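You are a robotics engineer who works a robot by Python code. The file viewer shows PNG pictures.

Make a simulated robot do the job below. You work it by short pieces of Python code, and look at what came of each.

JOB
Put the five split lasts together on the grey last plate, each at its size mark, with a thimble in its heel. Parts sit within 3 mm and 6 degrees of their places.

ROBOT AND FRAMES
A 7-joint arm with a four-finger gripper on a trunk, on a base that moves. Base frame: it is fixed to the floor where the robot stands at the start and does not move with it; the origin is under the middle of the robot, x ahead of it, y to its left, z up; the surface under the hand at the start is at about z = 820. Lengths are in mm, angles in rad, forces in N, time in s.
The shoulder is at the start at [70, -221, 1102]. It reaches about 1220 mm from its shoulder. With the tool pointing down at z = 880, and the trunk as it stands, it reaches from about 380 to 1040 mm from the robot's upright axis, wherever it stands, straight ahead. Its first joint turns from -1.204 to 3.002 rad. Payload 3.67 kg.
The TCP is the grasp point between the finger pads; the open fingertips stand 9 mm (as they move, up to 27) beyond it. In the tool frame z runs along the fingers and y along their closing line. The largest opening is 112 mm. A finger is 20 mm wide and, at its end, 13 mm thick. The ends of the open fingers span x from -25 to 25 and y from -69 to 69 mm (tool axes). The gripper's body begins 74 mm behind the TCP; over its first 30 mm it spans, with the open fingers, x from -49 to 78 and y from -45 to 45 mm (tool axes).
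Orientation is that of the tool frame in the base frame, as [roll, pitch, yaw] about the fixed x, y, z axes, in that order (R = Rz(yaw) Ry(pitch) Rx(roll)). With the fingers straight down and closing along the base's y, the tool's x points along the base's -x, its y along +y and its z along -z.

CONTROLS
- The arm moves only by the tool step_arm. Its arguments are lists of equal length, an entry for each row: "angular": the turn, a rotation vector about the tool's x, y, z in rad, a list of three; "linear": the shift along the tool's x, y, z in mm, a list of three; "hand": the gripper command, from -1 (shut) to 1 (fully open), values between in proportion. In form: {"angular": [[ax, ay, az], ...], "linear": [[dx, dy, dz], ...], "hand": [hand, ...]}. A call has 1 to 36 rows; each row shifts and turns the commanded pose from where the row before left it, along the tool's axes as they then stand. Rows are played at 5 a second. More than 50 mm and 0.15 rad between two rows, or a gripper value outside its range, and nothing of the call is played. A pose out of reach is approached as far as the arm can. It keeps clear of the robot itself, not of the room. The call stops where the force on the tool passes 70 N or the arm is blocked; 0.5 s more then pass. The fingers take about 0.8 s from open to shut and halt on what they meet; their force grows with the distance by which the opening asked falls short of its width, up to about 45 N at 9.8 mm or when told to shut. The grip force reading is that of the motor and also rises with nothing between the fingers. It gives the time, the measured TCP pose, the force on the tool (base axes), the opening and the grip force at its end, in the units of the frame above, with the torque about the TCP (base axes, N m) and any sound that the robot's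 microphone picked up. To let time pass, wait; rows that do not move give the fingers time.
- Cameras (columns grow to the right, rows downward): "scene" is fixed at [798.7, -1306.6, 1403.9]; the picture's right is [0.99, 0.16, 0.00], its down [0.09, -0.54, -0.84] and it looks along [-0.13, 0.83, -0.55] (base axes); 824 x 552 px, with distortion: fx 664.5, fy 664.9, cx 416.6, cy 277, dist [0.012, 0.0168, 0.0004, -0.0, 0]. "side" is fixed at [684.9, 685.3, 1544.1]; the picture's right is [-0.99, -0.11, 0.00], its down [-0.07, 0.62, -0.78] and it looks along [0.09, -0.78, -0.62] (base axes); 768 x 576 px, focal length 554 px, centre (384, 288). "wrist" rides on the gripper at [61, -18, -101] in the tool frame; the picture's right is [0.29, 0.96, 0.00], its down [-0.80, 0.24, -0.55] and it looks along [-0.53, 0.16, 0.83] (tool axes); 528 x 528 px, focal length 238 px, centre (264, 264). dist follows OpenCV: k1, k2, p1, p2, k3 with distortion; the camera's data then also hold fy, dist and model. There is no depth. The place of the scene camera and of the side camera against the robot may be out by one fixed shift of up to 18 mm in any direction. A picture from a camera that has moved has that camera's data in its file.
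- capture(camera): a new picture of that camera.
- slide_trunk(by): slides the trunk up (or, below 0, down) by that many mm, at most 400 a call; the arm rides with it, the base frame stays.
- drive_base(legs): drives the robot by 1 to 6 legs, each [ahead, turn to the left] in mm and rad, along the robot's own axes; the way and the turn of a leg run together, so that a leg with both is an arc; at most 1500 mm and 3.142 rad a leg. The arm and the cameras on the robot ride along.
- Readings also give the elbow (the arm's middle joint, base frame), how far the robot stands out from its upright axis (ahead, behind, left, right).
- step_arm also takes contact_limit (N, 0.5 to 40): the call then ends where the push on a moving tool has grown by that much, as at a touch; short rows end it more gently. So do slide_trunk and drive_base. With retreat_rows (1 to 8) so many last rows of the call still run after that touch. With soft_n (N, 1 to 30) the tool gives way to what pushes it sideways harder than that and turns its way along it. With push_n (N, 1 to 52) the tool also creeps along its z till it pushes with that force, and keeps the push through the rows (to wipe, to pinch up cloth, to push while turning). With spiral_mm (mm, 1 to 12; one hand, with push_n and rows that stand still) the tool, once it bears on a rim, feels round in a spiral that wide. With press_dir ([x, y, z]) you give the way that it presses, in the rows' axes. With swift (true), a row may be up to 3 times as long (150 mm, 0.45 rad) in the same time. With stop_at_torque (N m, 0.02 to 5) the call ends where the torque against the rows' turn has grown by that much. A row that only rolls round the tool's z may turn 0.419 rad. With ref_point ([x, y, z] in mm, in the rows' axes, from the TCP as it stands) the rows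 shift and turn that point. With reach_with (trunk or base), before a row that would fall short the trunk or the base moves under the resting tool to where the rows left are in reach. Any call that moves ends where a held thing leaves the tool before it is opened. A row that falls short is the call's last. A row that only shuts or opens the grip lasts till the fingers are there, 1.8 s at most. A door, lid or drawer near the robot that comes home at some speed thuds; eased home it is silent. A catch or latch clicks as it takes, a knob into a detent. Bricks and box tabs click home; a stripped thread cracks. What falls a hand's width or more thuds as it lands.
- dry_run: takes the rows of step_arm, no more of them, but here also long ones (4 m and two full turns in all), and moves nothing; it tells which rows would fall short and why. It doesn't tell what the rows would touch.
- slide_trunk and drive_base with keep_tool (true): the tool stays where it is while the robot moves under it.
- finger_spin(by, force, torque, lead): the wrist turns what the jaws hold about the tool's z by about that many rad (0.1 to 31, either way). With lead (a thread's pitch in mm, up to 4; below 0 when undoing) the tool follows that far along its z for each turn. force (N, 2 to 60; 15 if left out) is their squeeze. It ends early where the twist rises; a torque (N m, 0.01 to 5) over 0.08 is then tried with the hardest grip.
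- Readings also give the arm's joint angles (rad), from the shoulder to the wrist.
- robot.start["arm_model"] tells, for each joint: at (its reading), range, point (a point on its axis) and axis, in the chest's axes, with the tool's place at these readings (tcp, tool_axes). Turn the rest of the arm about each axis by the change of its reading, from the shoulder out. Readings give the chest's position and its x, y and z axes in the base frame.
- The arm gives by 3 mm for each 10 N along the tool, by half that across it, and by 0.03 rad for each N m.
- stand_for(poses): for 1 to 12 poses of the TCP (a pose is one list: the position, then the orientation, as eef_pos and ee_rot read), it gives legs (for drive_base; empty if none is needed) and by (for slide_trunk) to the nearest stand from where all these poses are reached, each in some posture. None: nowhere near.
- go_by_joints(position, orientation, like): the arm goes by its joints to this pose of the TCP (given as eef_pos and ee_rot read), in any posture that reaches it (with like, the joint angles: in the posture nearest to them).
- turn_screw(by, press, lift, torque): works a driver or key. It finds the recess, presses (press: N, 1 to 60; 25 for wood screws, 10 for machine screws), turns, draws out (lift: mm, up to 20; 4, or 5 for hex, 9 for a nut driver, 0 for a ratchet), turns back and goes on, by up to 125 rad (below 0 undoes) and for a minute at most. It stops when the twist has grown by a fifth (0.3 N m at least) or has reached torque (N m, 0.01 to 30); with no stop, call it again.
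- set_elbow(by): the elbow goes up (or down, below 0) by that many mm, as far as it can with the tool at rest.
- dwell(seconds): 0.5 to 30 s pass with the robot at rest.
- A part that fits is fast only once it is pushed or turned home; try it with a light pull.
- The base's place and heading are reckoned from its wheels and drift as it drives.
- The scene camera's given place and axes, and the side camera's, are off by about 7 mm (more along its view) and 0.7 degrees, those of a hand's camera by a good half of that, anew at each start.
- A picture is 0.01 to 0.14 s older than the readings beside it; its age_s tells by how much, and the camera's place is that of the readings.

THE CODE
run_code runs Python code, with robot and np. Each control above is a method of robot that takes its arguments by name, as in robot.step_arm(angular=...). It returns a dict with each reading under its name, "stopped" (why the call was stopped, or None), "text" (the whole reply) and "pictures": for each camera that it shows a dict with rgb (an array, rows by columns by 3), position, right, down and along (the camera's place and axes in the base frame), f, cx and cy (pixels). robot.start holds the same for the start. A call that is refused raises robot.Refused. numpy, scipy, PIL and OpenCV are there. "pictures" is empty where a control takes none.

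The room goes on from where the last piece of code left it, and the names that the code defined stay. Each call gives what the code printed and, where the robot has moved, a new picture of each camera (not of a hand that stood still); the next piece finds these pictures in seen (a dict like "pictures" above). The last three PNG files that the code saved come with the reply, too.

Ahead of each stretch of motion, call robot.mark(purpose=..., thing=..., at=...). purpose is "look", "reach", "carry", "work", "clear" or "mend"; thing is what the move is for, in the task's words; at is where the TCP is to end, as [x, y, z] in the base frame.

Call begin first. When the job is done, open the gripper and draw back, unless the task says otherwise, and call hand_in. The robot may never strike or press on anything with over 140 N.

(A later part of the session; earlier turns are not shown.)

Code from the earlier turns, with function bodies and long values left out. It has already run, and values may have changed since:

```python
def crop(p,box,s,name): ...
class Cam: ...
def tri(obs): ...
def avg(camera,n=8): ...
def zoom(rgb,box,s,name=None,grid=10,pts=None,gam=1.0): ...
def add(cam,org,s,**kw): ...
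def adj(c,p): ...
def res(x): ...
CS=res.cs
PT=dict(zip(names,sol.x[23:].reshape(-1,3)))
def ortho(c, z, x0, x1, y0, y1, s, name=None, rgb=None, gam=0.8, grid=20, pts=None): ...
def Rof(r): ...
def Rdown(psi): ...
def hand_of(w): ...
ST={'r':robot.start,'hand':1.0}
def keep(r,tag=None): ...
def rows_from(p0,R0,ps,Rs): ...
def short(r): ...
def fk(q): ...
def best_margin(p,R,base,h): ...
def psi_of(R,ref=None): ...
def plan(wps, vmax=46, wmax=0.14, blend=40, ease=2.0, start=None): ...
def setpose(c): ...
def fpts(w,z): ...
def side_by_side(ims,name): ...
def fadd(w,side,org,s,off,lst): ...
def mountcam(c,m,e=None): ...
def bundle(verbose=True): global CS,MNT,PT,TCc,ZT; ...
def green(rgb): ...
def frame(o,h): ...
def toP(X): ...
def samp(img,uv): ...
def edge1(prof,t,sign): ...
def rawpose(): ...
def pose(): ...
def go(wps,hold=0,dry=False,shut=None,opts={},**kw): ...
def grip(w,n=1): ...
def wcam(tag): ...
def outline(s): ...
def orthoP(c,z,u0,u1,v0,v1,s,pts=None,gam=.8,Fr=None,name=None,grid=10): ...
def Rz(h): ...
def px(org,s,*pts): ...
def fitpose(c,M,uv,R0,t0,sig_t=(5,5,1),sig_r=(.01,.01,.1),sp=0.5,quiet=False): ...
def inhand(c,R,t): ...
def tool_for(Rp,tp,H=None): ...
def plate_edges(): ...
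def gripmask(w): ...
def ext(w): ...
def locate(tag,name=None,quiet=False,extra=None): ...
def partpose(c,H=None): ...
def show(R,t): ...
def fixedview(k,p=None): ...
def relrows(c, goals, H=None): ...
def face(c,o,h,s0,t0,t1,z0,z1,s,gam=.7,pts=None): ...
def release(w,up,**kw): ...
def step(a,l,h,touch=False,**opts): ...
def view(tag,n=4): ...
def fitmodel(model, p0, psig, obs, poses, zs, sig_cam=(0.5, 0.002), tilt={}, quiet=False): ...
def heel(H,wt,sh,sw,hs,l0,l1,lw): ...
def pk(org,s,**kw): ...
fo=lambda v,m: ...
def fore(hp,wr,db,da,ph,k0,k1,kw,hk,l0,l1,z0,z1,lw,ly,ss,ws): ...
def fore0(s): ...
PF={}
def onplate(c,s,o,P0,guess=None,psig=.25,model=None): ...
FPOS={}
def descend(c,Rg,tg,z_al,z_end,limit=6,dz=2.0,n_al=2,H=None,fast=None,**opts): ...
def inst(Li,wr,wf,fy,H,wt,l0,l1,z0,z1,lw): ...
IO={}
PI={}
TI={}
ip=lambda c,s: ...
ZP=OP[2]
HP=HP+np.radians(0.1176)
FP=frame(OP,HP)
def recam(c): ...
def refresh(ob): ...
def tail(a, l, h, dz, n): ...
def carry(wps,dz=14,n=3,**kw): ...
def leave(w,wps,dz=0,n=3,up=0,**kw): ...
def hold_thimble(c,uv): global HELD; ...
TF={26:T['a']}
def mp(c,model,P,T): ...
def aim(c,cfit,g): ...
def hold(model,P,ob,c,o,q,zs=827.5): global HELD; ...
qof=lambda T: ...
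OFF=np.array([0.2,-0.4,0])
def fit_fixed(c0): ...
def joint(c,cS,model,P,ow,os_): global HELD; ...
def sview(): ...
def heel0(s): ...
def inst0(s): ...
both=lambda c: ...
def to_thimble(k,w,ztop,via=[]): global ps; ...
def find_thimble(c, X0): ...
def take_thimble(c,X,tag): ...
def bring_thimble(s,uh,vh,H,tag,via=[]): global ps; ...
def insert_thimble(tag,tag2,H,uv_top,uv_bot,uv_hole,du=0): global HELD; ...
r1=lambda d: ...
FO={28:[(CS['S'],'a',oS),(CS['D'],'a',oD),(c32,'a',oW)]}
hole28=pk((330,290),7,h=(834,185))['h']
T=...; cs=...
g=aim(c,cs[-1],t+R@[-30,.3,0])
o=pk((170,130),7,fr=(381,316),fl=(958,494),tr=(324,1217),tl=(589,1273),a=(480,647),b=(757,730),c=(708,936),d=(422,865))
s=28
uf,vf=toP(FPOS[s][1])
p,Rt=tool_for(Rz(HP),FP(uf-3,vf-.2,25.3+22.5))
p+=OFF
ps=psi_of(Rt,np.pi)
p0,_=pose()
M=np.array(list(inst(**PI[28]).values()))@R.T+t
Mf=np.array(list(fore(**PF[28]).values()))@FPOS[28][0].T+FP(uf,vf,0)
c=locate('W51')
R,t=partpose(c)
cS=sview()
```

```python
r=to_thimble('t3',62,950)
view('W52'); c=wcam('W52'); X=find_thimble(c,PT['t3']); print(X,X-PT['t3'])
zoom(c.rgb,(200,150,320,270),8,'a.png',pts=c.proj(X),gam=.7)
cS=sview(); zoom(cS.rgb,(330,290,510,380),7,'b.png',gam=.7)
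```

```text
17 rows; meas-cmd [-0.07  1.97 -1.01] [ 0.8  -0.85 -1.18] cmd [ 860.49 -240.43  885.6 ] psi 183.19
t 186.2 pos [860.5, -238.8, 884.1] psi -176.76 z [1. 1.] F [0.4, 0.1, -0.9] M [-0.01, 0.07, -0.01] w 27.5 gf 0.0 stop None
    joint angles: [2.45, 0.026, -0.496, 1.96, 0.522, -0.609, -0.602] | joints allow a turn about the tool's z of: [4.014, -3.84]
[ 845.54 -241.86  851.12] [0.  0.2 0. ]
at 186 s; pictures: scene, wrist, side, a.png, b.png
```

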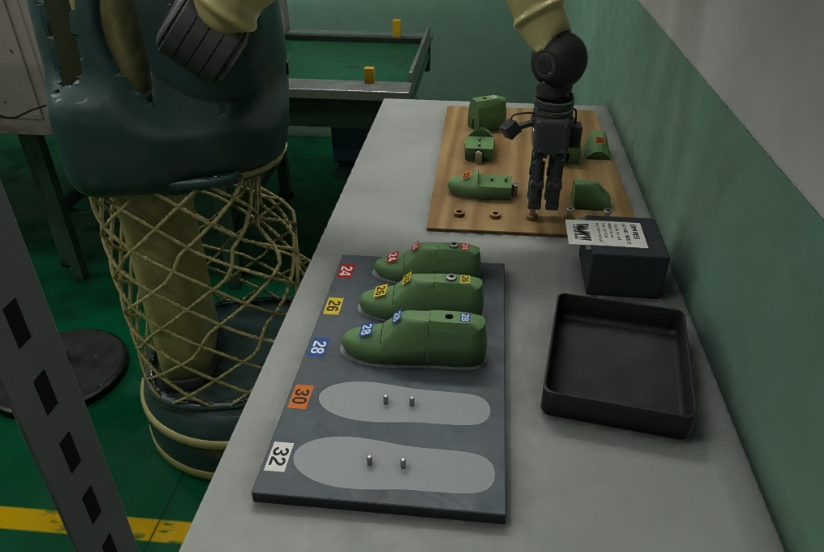

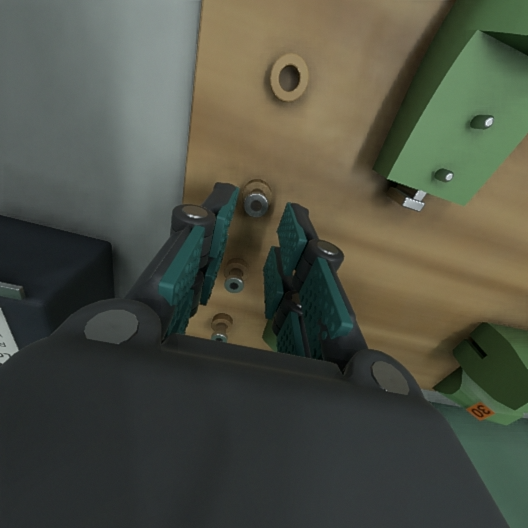

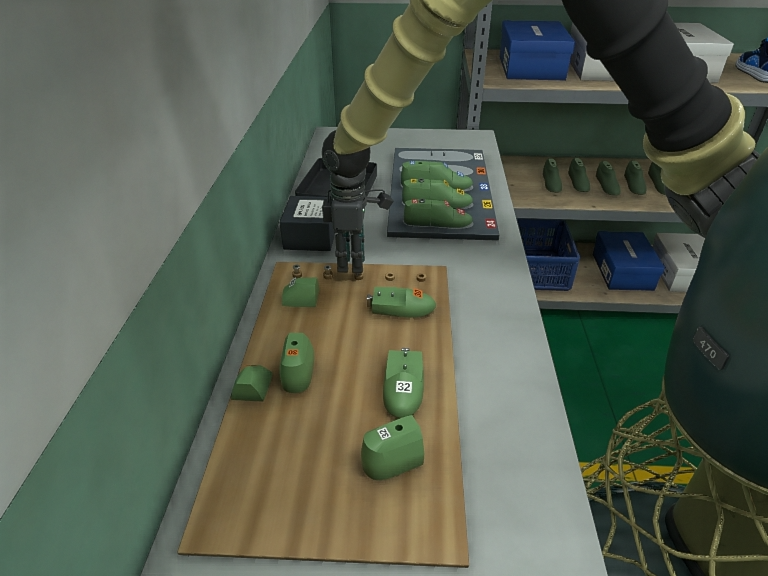

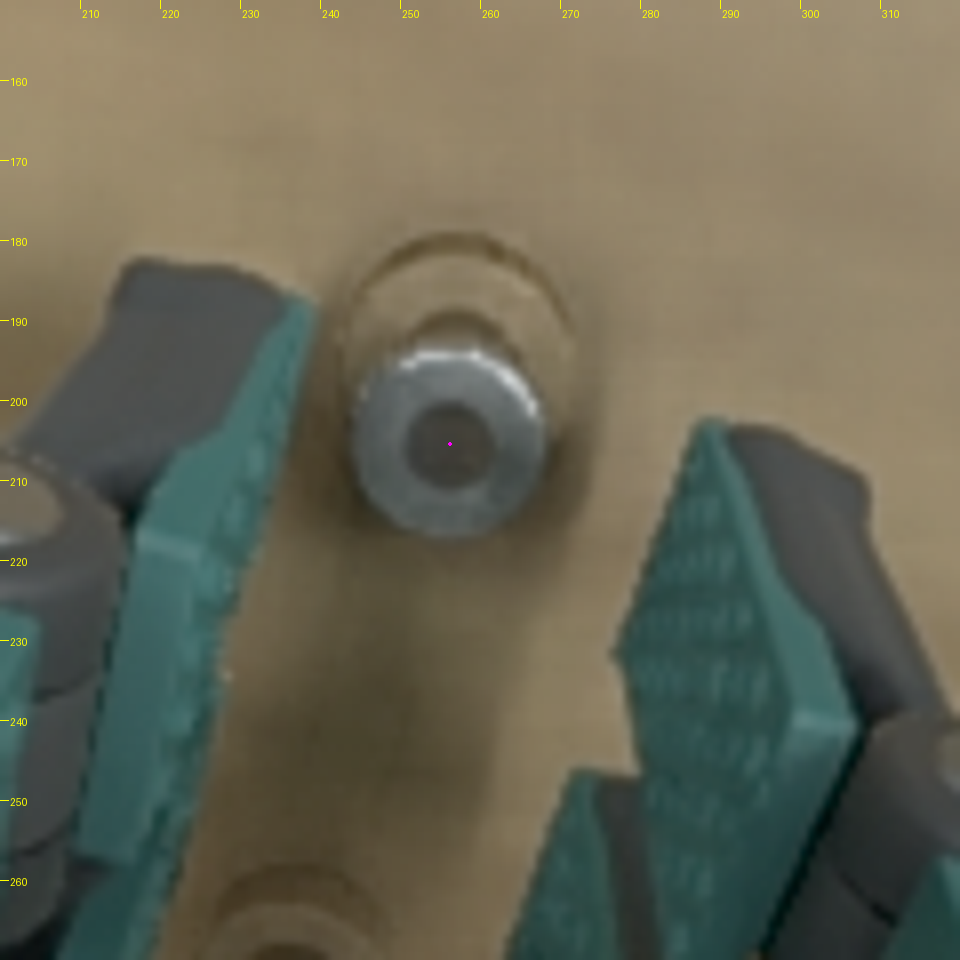

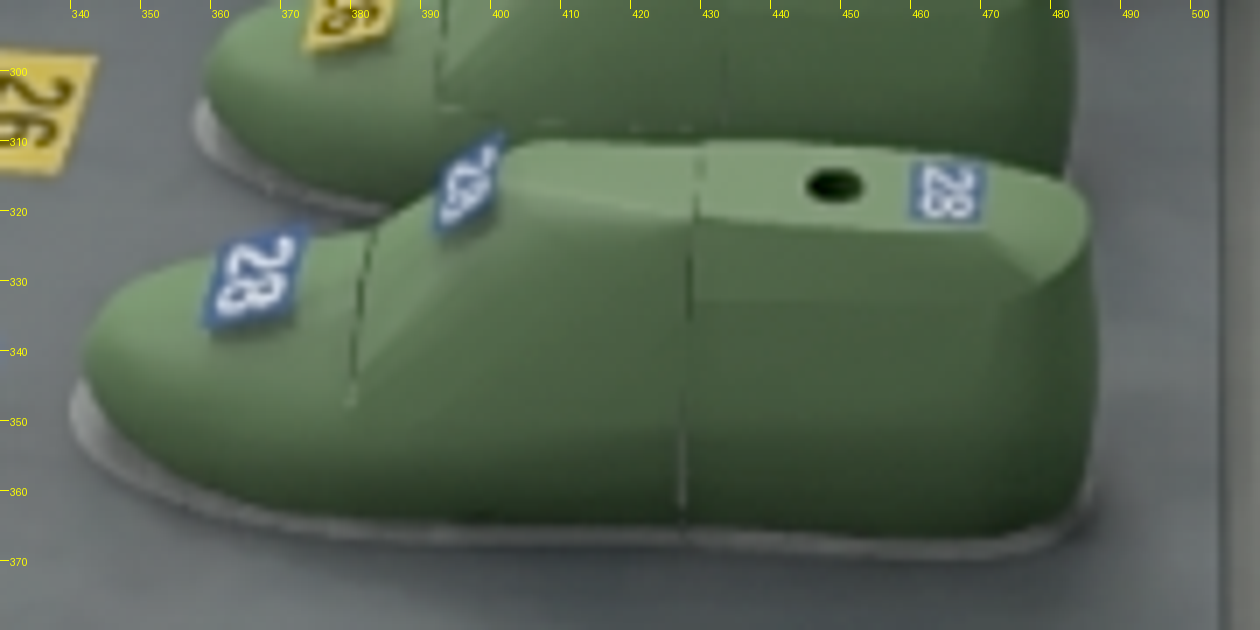

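```python
c,X2=take_thimble(c,X,'W53'); hold_thimble(c,[258.7,213])
zoom(c.rgb,(230,185,290,245),8,'b.png',pts=[[258.7,213]],gam=.7)
H=62.9; uh,vh=toP(CS['S'].onz(hole28,ZP+H)); print(uh,vh)
c=bring_thimble(28,uh,vh,H,'W54')
```

```text
4 rows; meas-cmd [-1.29  1.18  0.13] [-7.75 -0.82 -2.26] cmd [ 860.04 -241.73  874.05] psi 183.17
t 187.6 pos [859.5, -241.2, 874.7] psi -176.93 z [ 1. -8.] F [0.1, 0.4, 1.0] M [0.01, 0.04, 0.02] w 15.2 gf 23.7 stop None
    joint angles: [2.435, 0.033, -0.49, 1.96, 0.522, -0.59, -0.604] | joints allow a turn about the tool's z of: [4.014, -3.84]
thimble top in tool [17.18 -1.4  22.83]
thimble top in tool [15.07 -0.04 22.83]
56.1845445057298 1.4750763367876898
16 rows; meas-cmd [ 1.9  -1.35 -0.14] [-2.56 -0.76 -0.61] cmd [ 759.72 -649.75  950.54] psi 183.20
t 191.3 pos [760.8, -650.2, 950.5] psi -176.81 z [-1. -3.] F [-0.4, 0.2, -0.4] M [0.01, 0.01, 0.0] w 15.2 gf 23.2 stop None
    joint angles: [2.667, 0.483, -0.997, 1.731, 0.227, -0.773, -0.977] | joints allow a turn about the tool's z of: [4.712, -2.443]
locate W54 n 116 shift [ 0.06  1.15 -0.46] rot [-4.2  -2.83  0.54] mad 0.14
part at plate uv [57.67  0.61] z 91.95 rot deg [-0.35 -0.17  0.01]
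scene: bottom, hole [[450.42 313.45]
 [449.14 316.43]] wrist [[259.6  199.54]
 [261.62 195.23]]
at 191 s; pictures: scene, wrist, side, b.png, a.png
```

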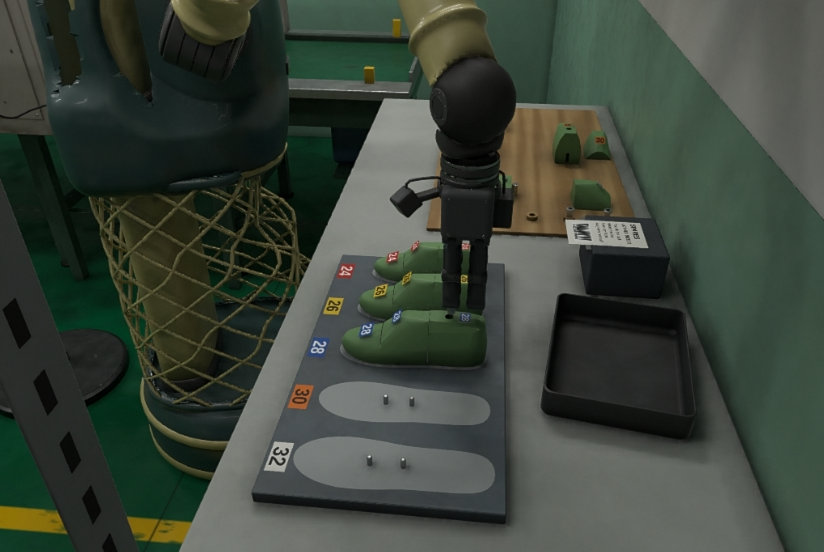

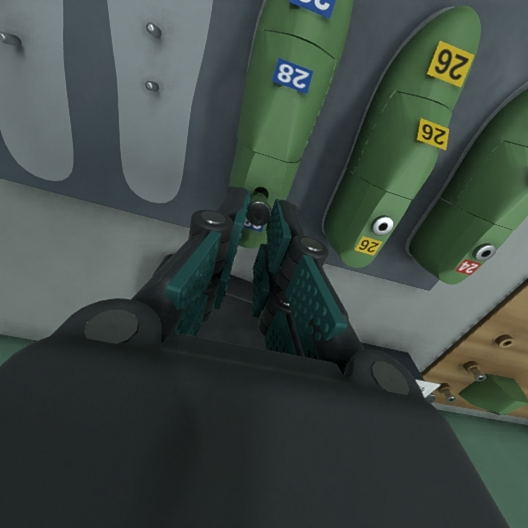

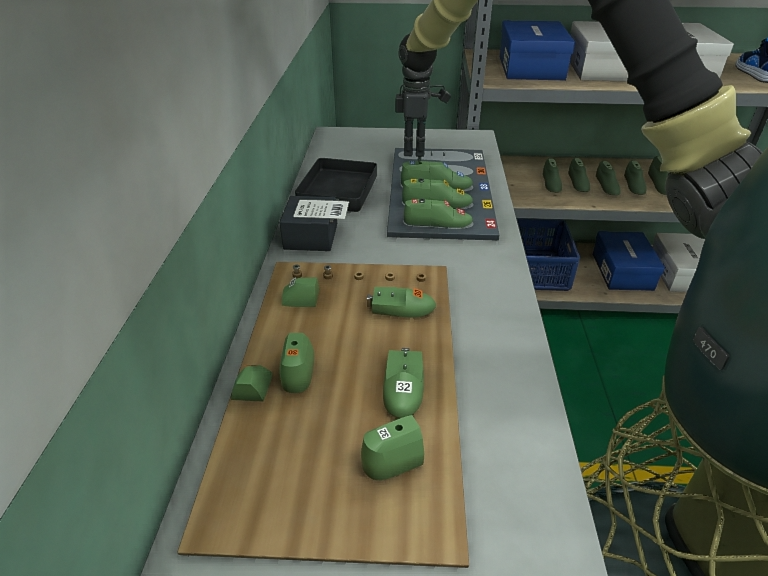

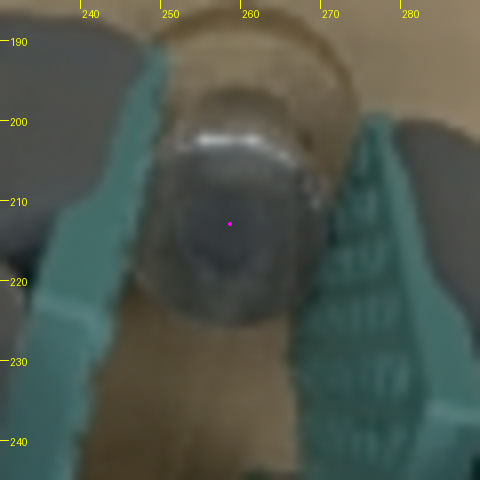

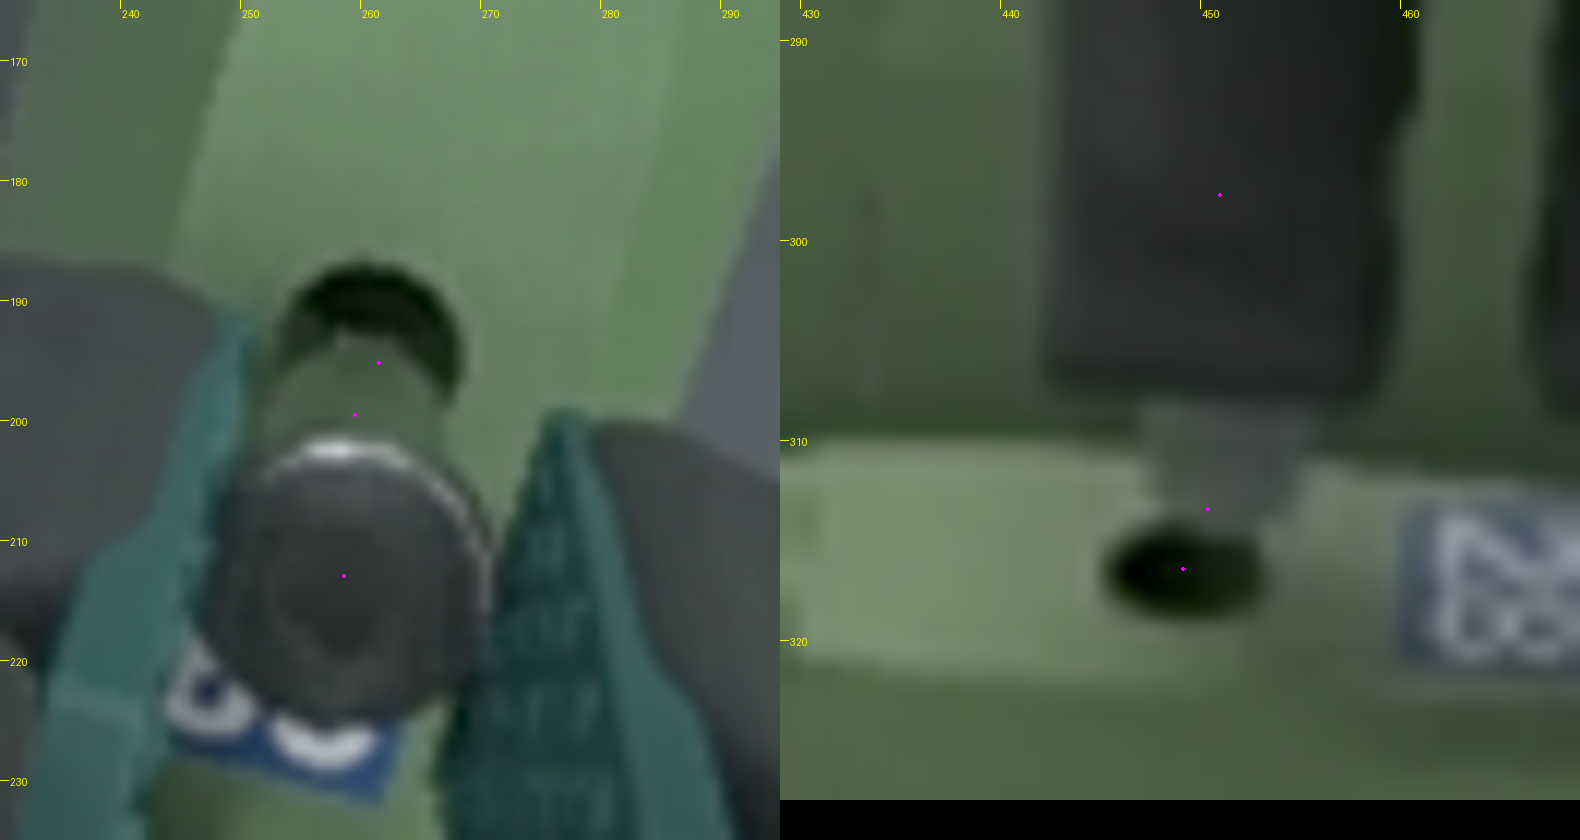

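```python
r=insert_thimble('W54','W55',62.9,[258.7,213.4],[259.4,200.3],[260.8,194.9],du=-0.15)
```

```text
top [57.48 -0.42] bottom [57.75 -0.36] hole [56.02  0.01] gap 6.5
correction [-1.89  0.27 -2.48] [0.1  0.03 0.02]
13 rows; meas-cmd [ 1.41  0.8  21.99] [-3.83 -0.09 -0.32] cmd [ 759.25 -648.73  944.34] psi 183.22
t 193.0 pos [759.0, -648.7, 944.0] psi -176.81 z [-1. -3.] F [-1.0, -0.8, 0.5] M [-0.03, 0.01, 0.03] w 15.2 gf 24.0 stop stopped in row 6: the force on the tool changed by as much as was asked; the commanded pose now lies on the row's line, as far along as the tool got
    joint angles: [2.667, 0.489, -0.993, 1.74, 0.225, -0.759, -0.979] | joints allow a turn about the tool's z of: [4.712, -2.443] | stopped in row 6: the force on the tool changed by as much as was asked; the commanded pose now lies on the row's line, as far along as the tool got
height over seat by readings 19.1
at 193 s; pictures: scene, wrist, side, a.png
```

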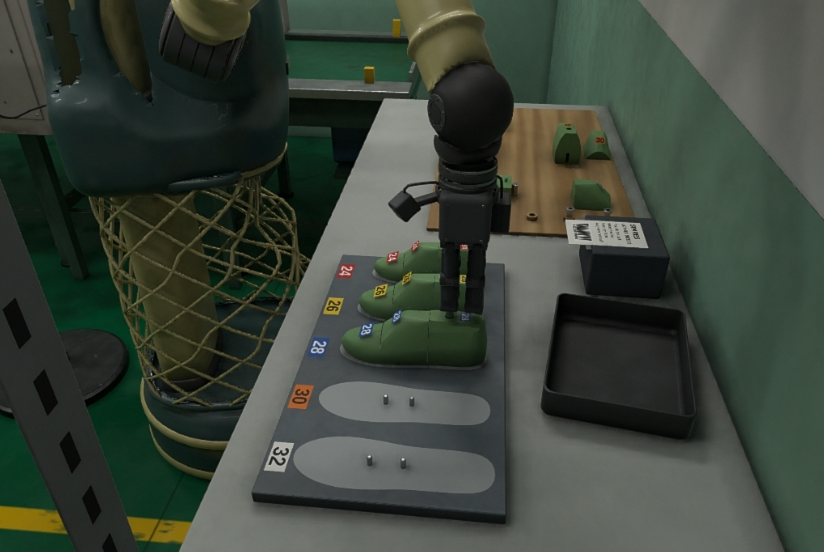

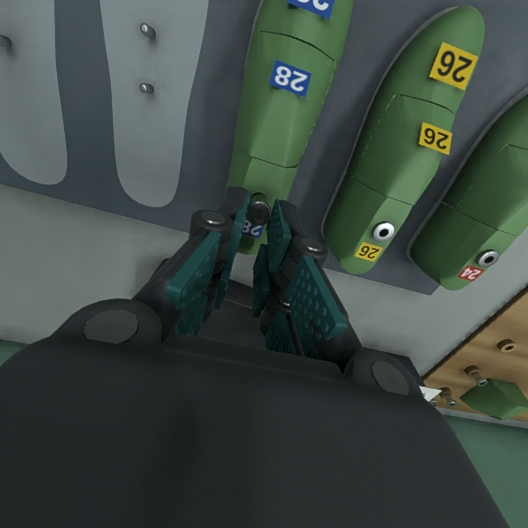

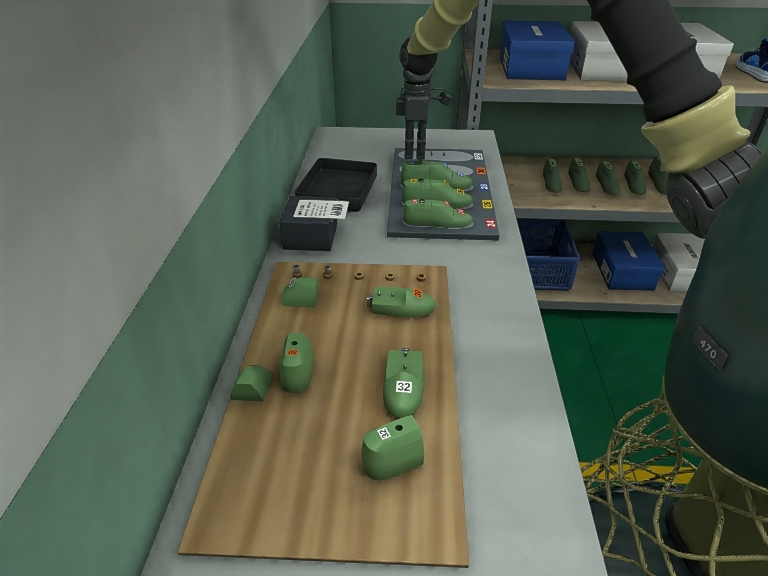

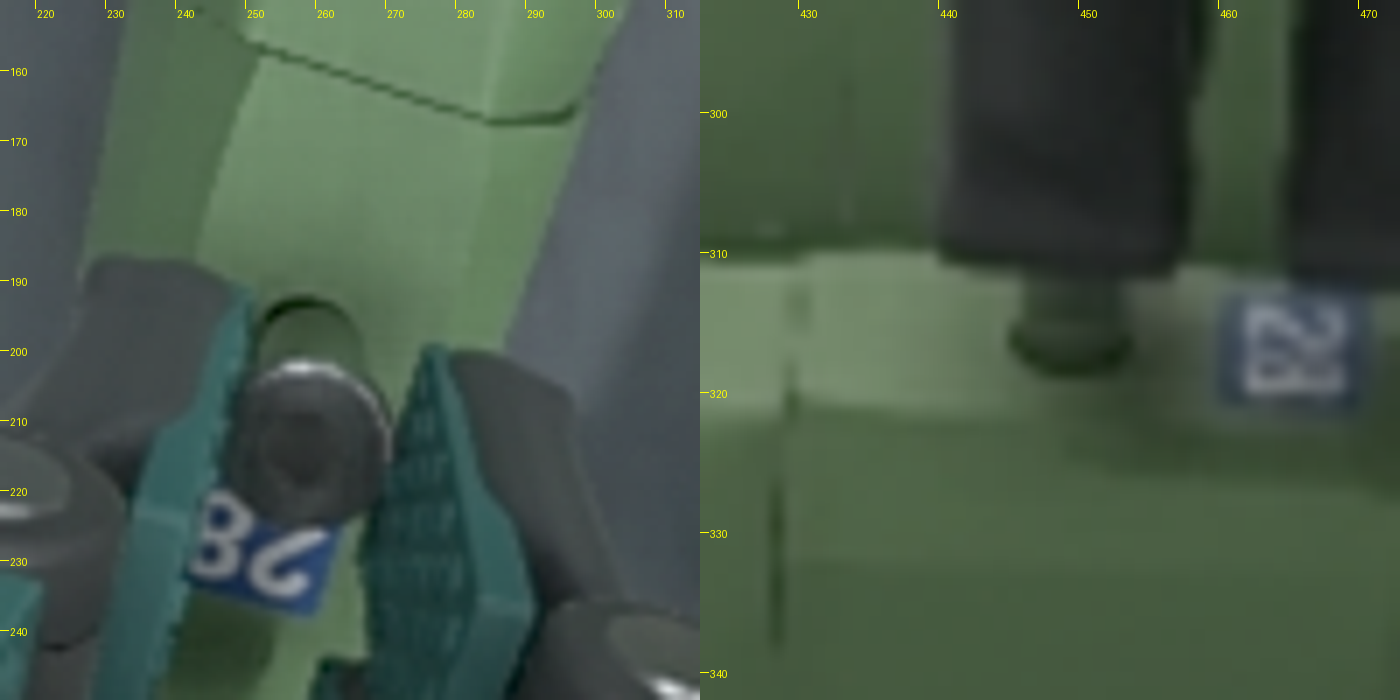

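```python
c=wcam('W55'); cS=sview()
side_by_side([zoom(c.rgb,(240,183,278,222),22,gam=.6,grid=5),zoom(cS.rgb,(439,306,459,326),36,gam=.6,grid=5)],'a.png')
```

```text
at 193 s; pictures: a.png
```

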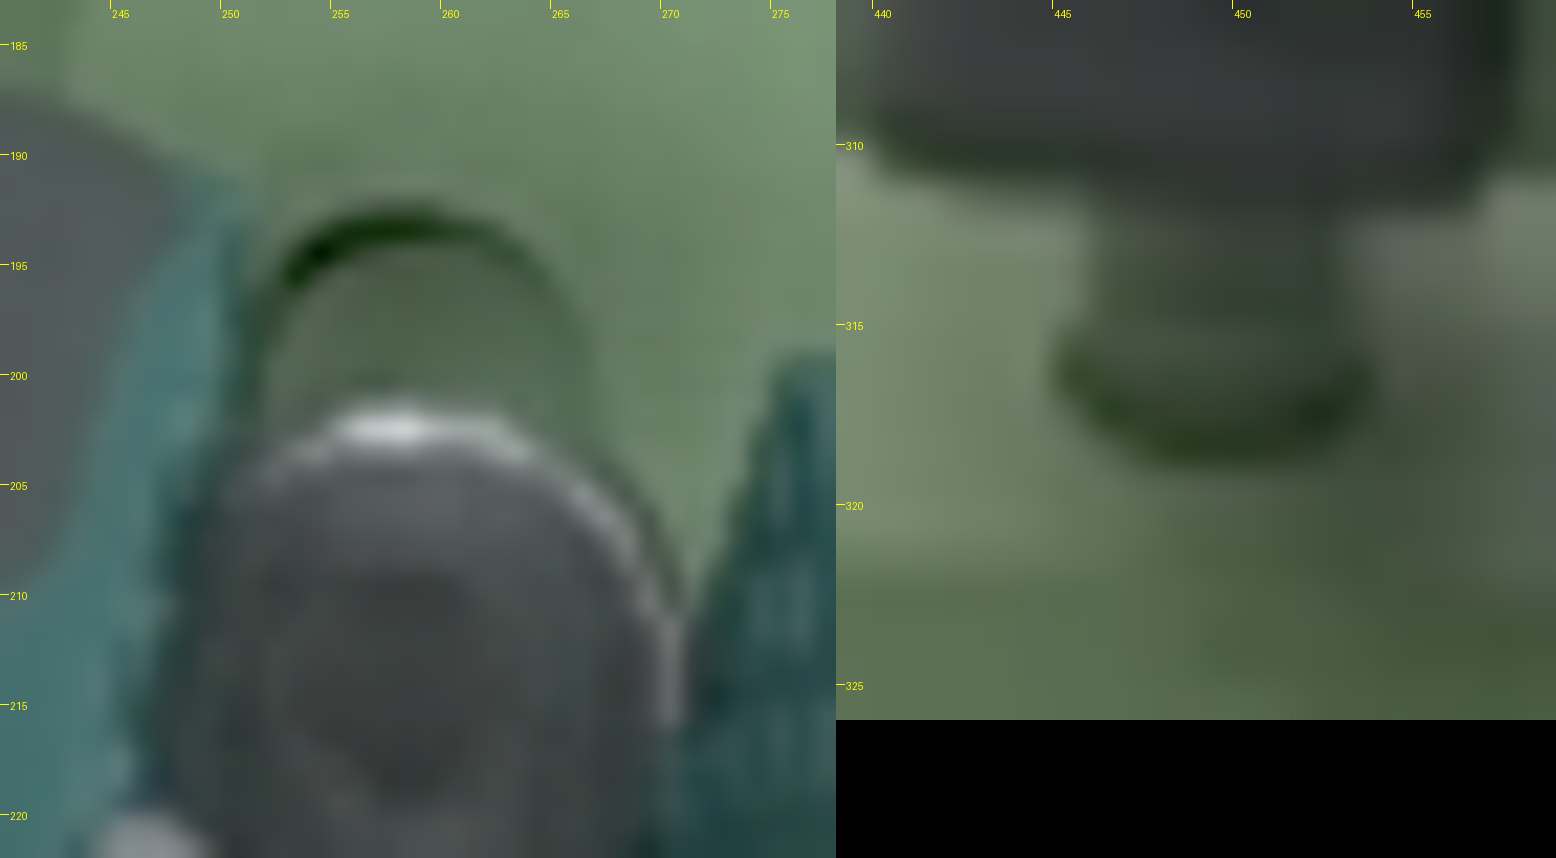

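```python
robot.mark(purpose='carry',thing='thimble for last 28',at=[759,-649.5,925])
p0,R0=pose(); d=Rz(HP)@[-.25,-.8,0]
zs=[0.3,-1,-2.5,-4.5,-8,-12,-15,-17,-19,-21,-22.5]
a,l=rows_from(p0,R0,np.array([p0+d+[0,0,z] for z in zs]),[R0]*len(zs))
r=step(a,l,[ST['hand']]*len(a),touch=True,contact_limit=4); print('height over seat %.1f'%(r['pm'][2]-ST['ztop']))
c=view('W56'); cS=sview(); side_by_side([zoom(c.rgb,(215,150,315,250),7,gam=.7),zoom(cS.rgb,(424,291,474,341),14,gam=.7)],'a.png')
```

```text
11 rows; meas-cmd [0.74 0.59 3.48] [-0.95 -1.44  0.06] cmd [ 759.79 -648.96  925.32] psi 183.22
t 195.7 pos [759.6, -648.8, 925.4] psi -176.81 z [ 1. -3.] F [0.7, -0.3, 0.5] M [-0.09, -0.02, 0.04] w 15.2 gf 24.0 stop stopped in row 11: the force on the tool changed by as much as was asked; the commanded pose now lies on the row's line, as far along as the tool got
    joint angles: [2.653, 0.508, -0.981, 1.744, 0.225, -0.73, -0.979] | joints allow a turn about the tool's z of: [4.712, -2.443] | stopped in row 11: the force on the tool changed by as much as was asked; the commanded pose now lies on the row's line, as far along as the tool got
height over seat 0.0
at 196 s; pictures: scene, wrist, side, a.png
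```

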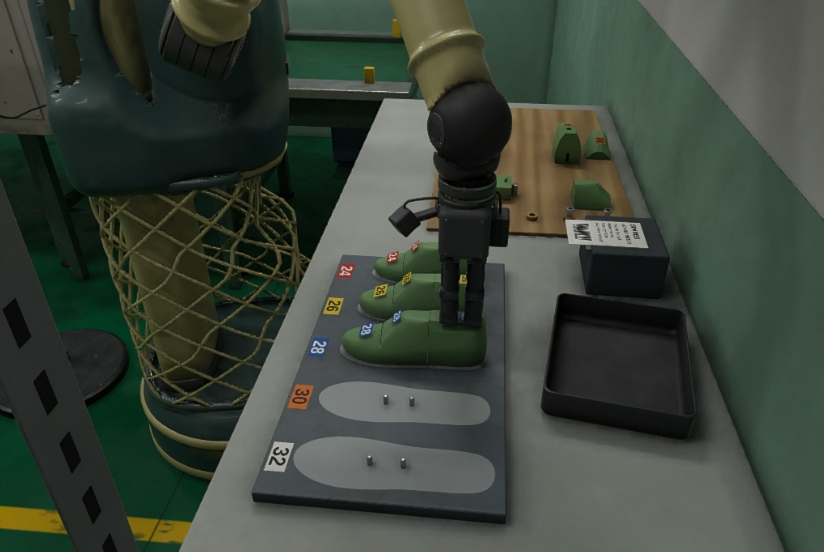

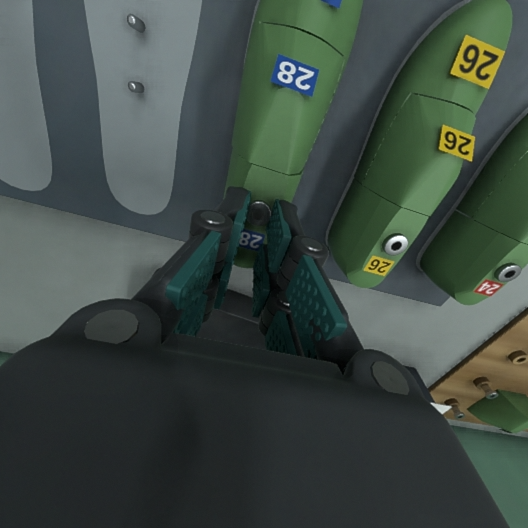

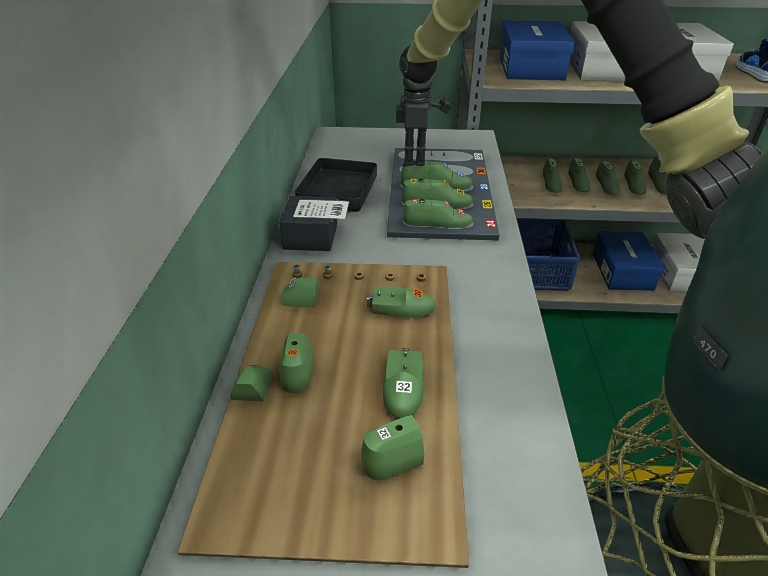

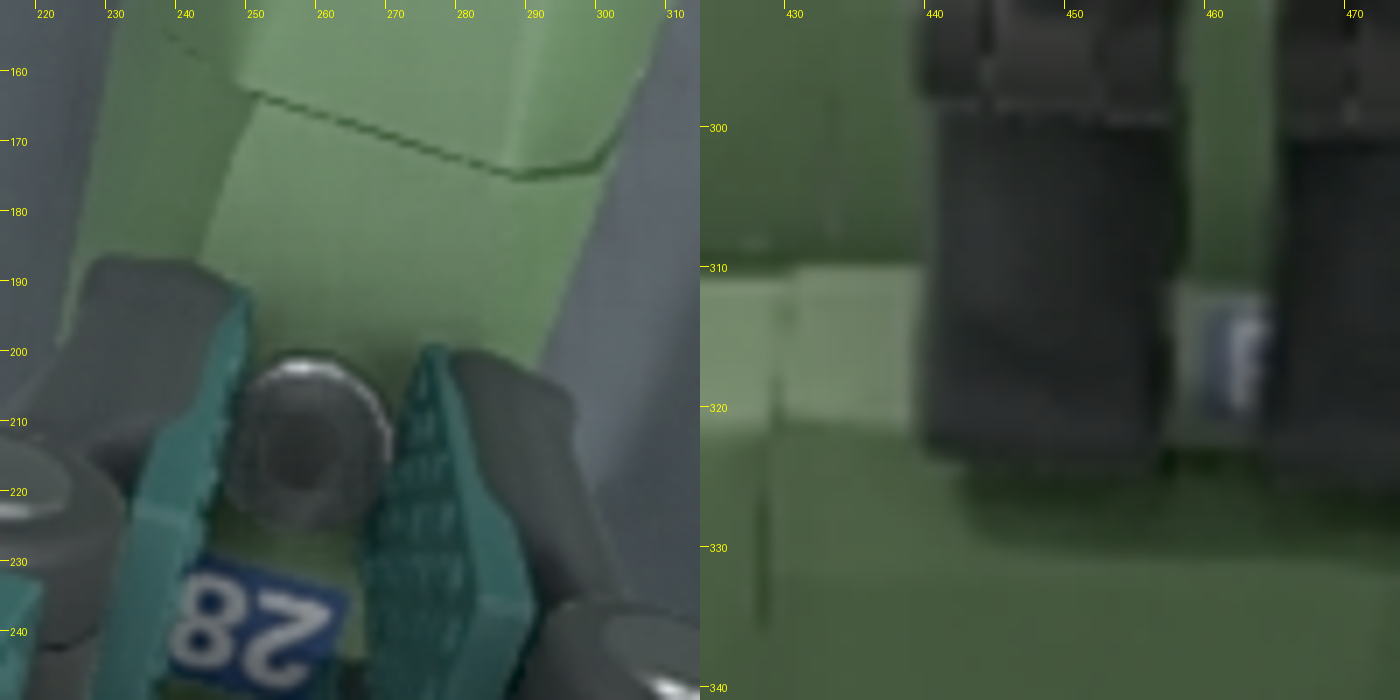

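```python
m=dict(pa='f30a',pb='f30b',l='f30l',r='f30r')
FO[30]=[(CS[v],'a',fo(v,m)) for v in ['S','D','W1','W14']]
P=fore0(30); P.update(hp=27,wr=26.2,db=11.4,da=37,ph=7.2,hk=23)
PF[30],T,cs=fitmodel(fore,P,dict(hp=.5,wr=.5,db=.3,da=.3,ph=.3),FO[30],dict(a=(804,-152,np.radians(1.5))),827.5,tilt=dict(a=(.5,.001))); TF[30]=T['a']
c52=wcam('W52'); zoom(c52.rgb,(360,20,528,220),6,'a.png',pts=mp(c52,fore,PF[30],TF[30]),gam=.8)
```

```text
{'hp': 26.88, 'wr': 26.25, 'db': 11.35, 'da': 37.06, 'ph': 7.3, 'k0': 7.0, 'k1': 11.5, 'kw': 6.5, 'hk': 23.0, 'l0': 93.83, 'l1': 76.83, 'z0': 33.89, 'z1': 41.74, 'lw': 12.0, 'ly': -0.0, 'ss': 62.0, 'ws': 27.01}
a [ 803.83 -152.22  827.38] heading 2.14 tilt [-0.  0.]
  view 0 shift [0.01 0.08 0.18] max res 0.2 {}
  view 1 shift [ 0.05 -0.02  0.03] max res 0.3 {}
  view 2 shift [-0.03 -0.05 -0.02] max res 0.3 {}
  view 3 shift [-0.02 -0.01 -0.06] max res 0.5 {}
at 196 s; pictures: a.png
```

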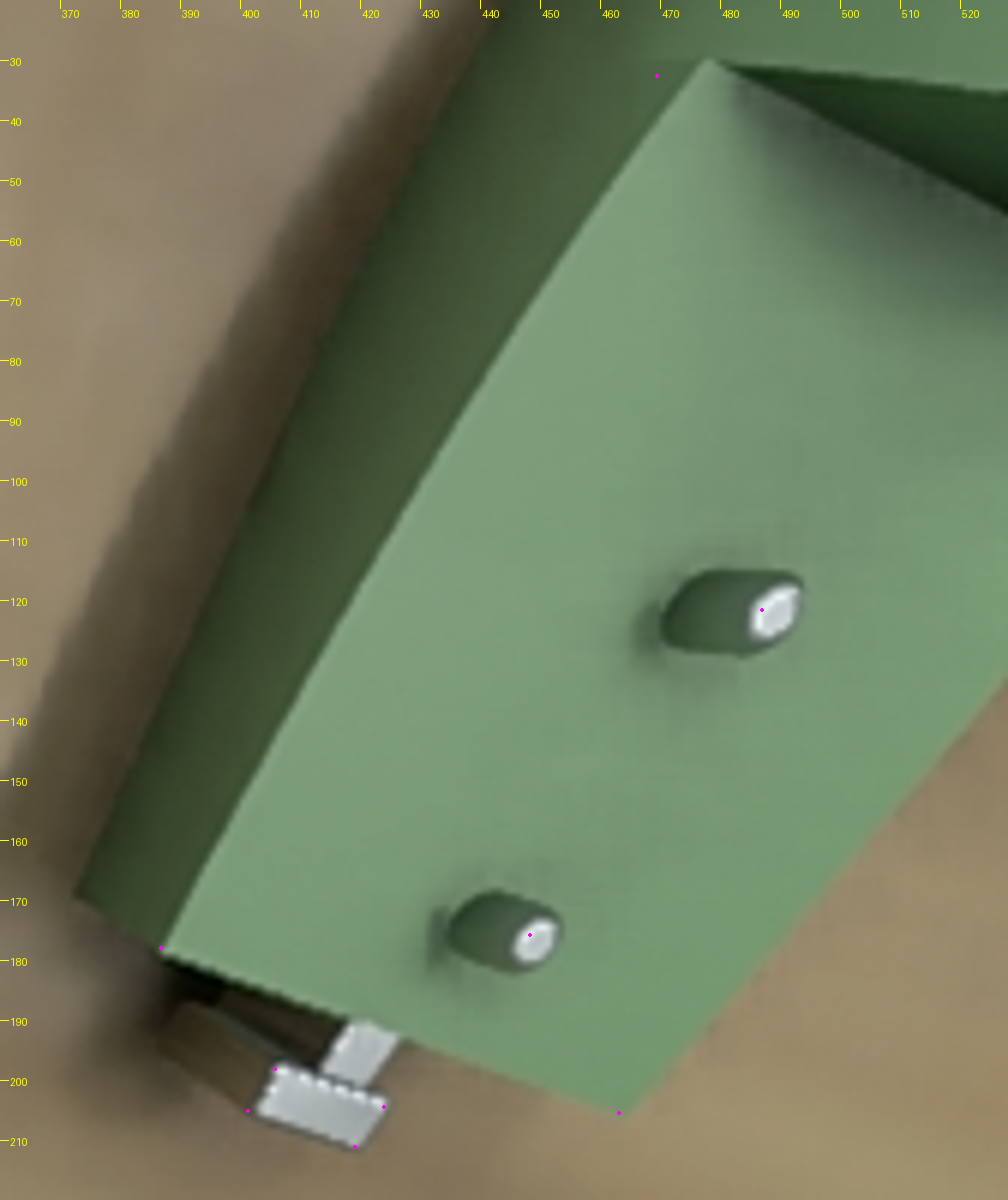

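```python
FO[30].append((c52,'a',pk((360,20),6,r=(163,951),l=(626,1118),pb=(536,941),pa=(775,612),k1r=(253,1113),k1l=(360,1151))))
PF[30],T,cs=fitmodel(fore,PF[30],dict(hp=.5,wr=.5,db=.3,da=.3,ph=.3,k1=.2,kw=.1,hk=1.5),FO[30],dict(a=qof(TF[30])),827.5,tilt=dict(a=(.5,.001))); TF[30]=T['a']
s=30; R,t=TF[s]; g=t+R@[-54,.3,0]; ps=psi_of(R)+np.pi; p0,_=pose()
robot.mark(purpose='reach',thing='forepart 30',at=[g[0],g[1],857.5])
r=leave(28,[(p0[0],p0[1],960,ST['psi'],28,22),(g[0],g[1]-15,955,ps,70,28),(g[0],g[1],909,ps,70)],dz=10,n=2)
view('W57'); c=wcam('W57'); zoom(c.rgb,(160,90,370,310),6,'a.png',pts=mp(c,fore,PF[30],TF[30]),gam=.8)
cS=sview(); zoom(cS.rgb,(330,230,510,380),6,'b.png',gam=.75)
```

```text
{'hp': 26.87, 'wr': 26.38, 'db': 11.26, 'da': 37.21, 'ph': 7.44, 'k0': 7.0, 'k1': 11.45, 'kw': 6.49, 'hk': 23.02, 'l0': 93.83, 'l1': 76.83, 'z0': 33.89, 'z1': 41.74, 'lw': 12.0, 'ly': -0.0, 'ss': 62.0, 'ws': 27.01}
a [ 803.85 -152.12  827.49] heading 2.06 tilt [ 0. -0.]
  view 0 shift [0.01 0.12 0.3 ] max res 0.3 {}
  view 1 shift [ 0.06 -0.04  0.06] max res 0.3 {}
  view 2 shift [-0.03 -0.01  0.02] max res 0.4 {}
  view 3 shift [ 0.02  0.05 -0.02] max res 0.4 {}
  view 4 shift [-0.07 -0.12 -0.4 ] max res 0.3 {}
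17 rows; meas-cmd [-1.61 -1.08  3.56] [ 1.36 -1.72  0.64] cmd [ 748.58 -154.63  911.85] psi 182.08
t 199.9 pos [748.1, -154.3, 911.5] psi -177.90 z [2. 2.] F [-0.1, -0.2, 0.3] M [-0.03, 0.01, -0.03] w 70.0 gf 0.1 stop None
    joint angles: [2.621, -0.113, -0.375, 2.236, 0.586, -0.522, -0.536] | joints allow a turn about the tool's z of: [0.524, -4.014]
at 200 s; pictures: scene, wrist, side, a.png, b.png
```

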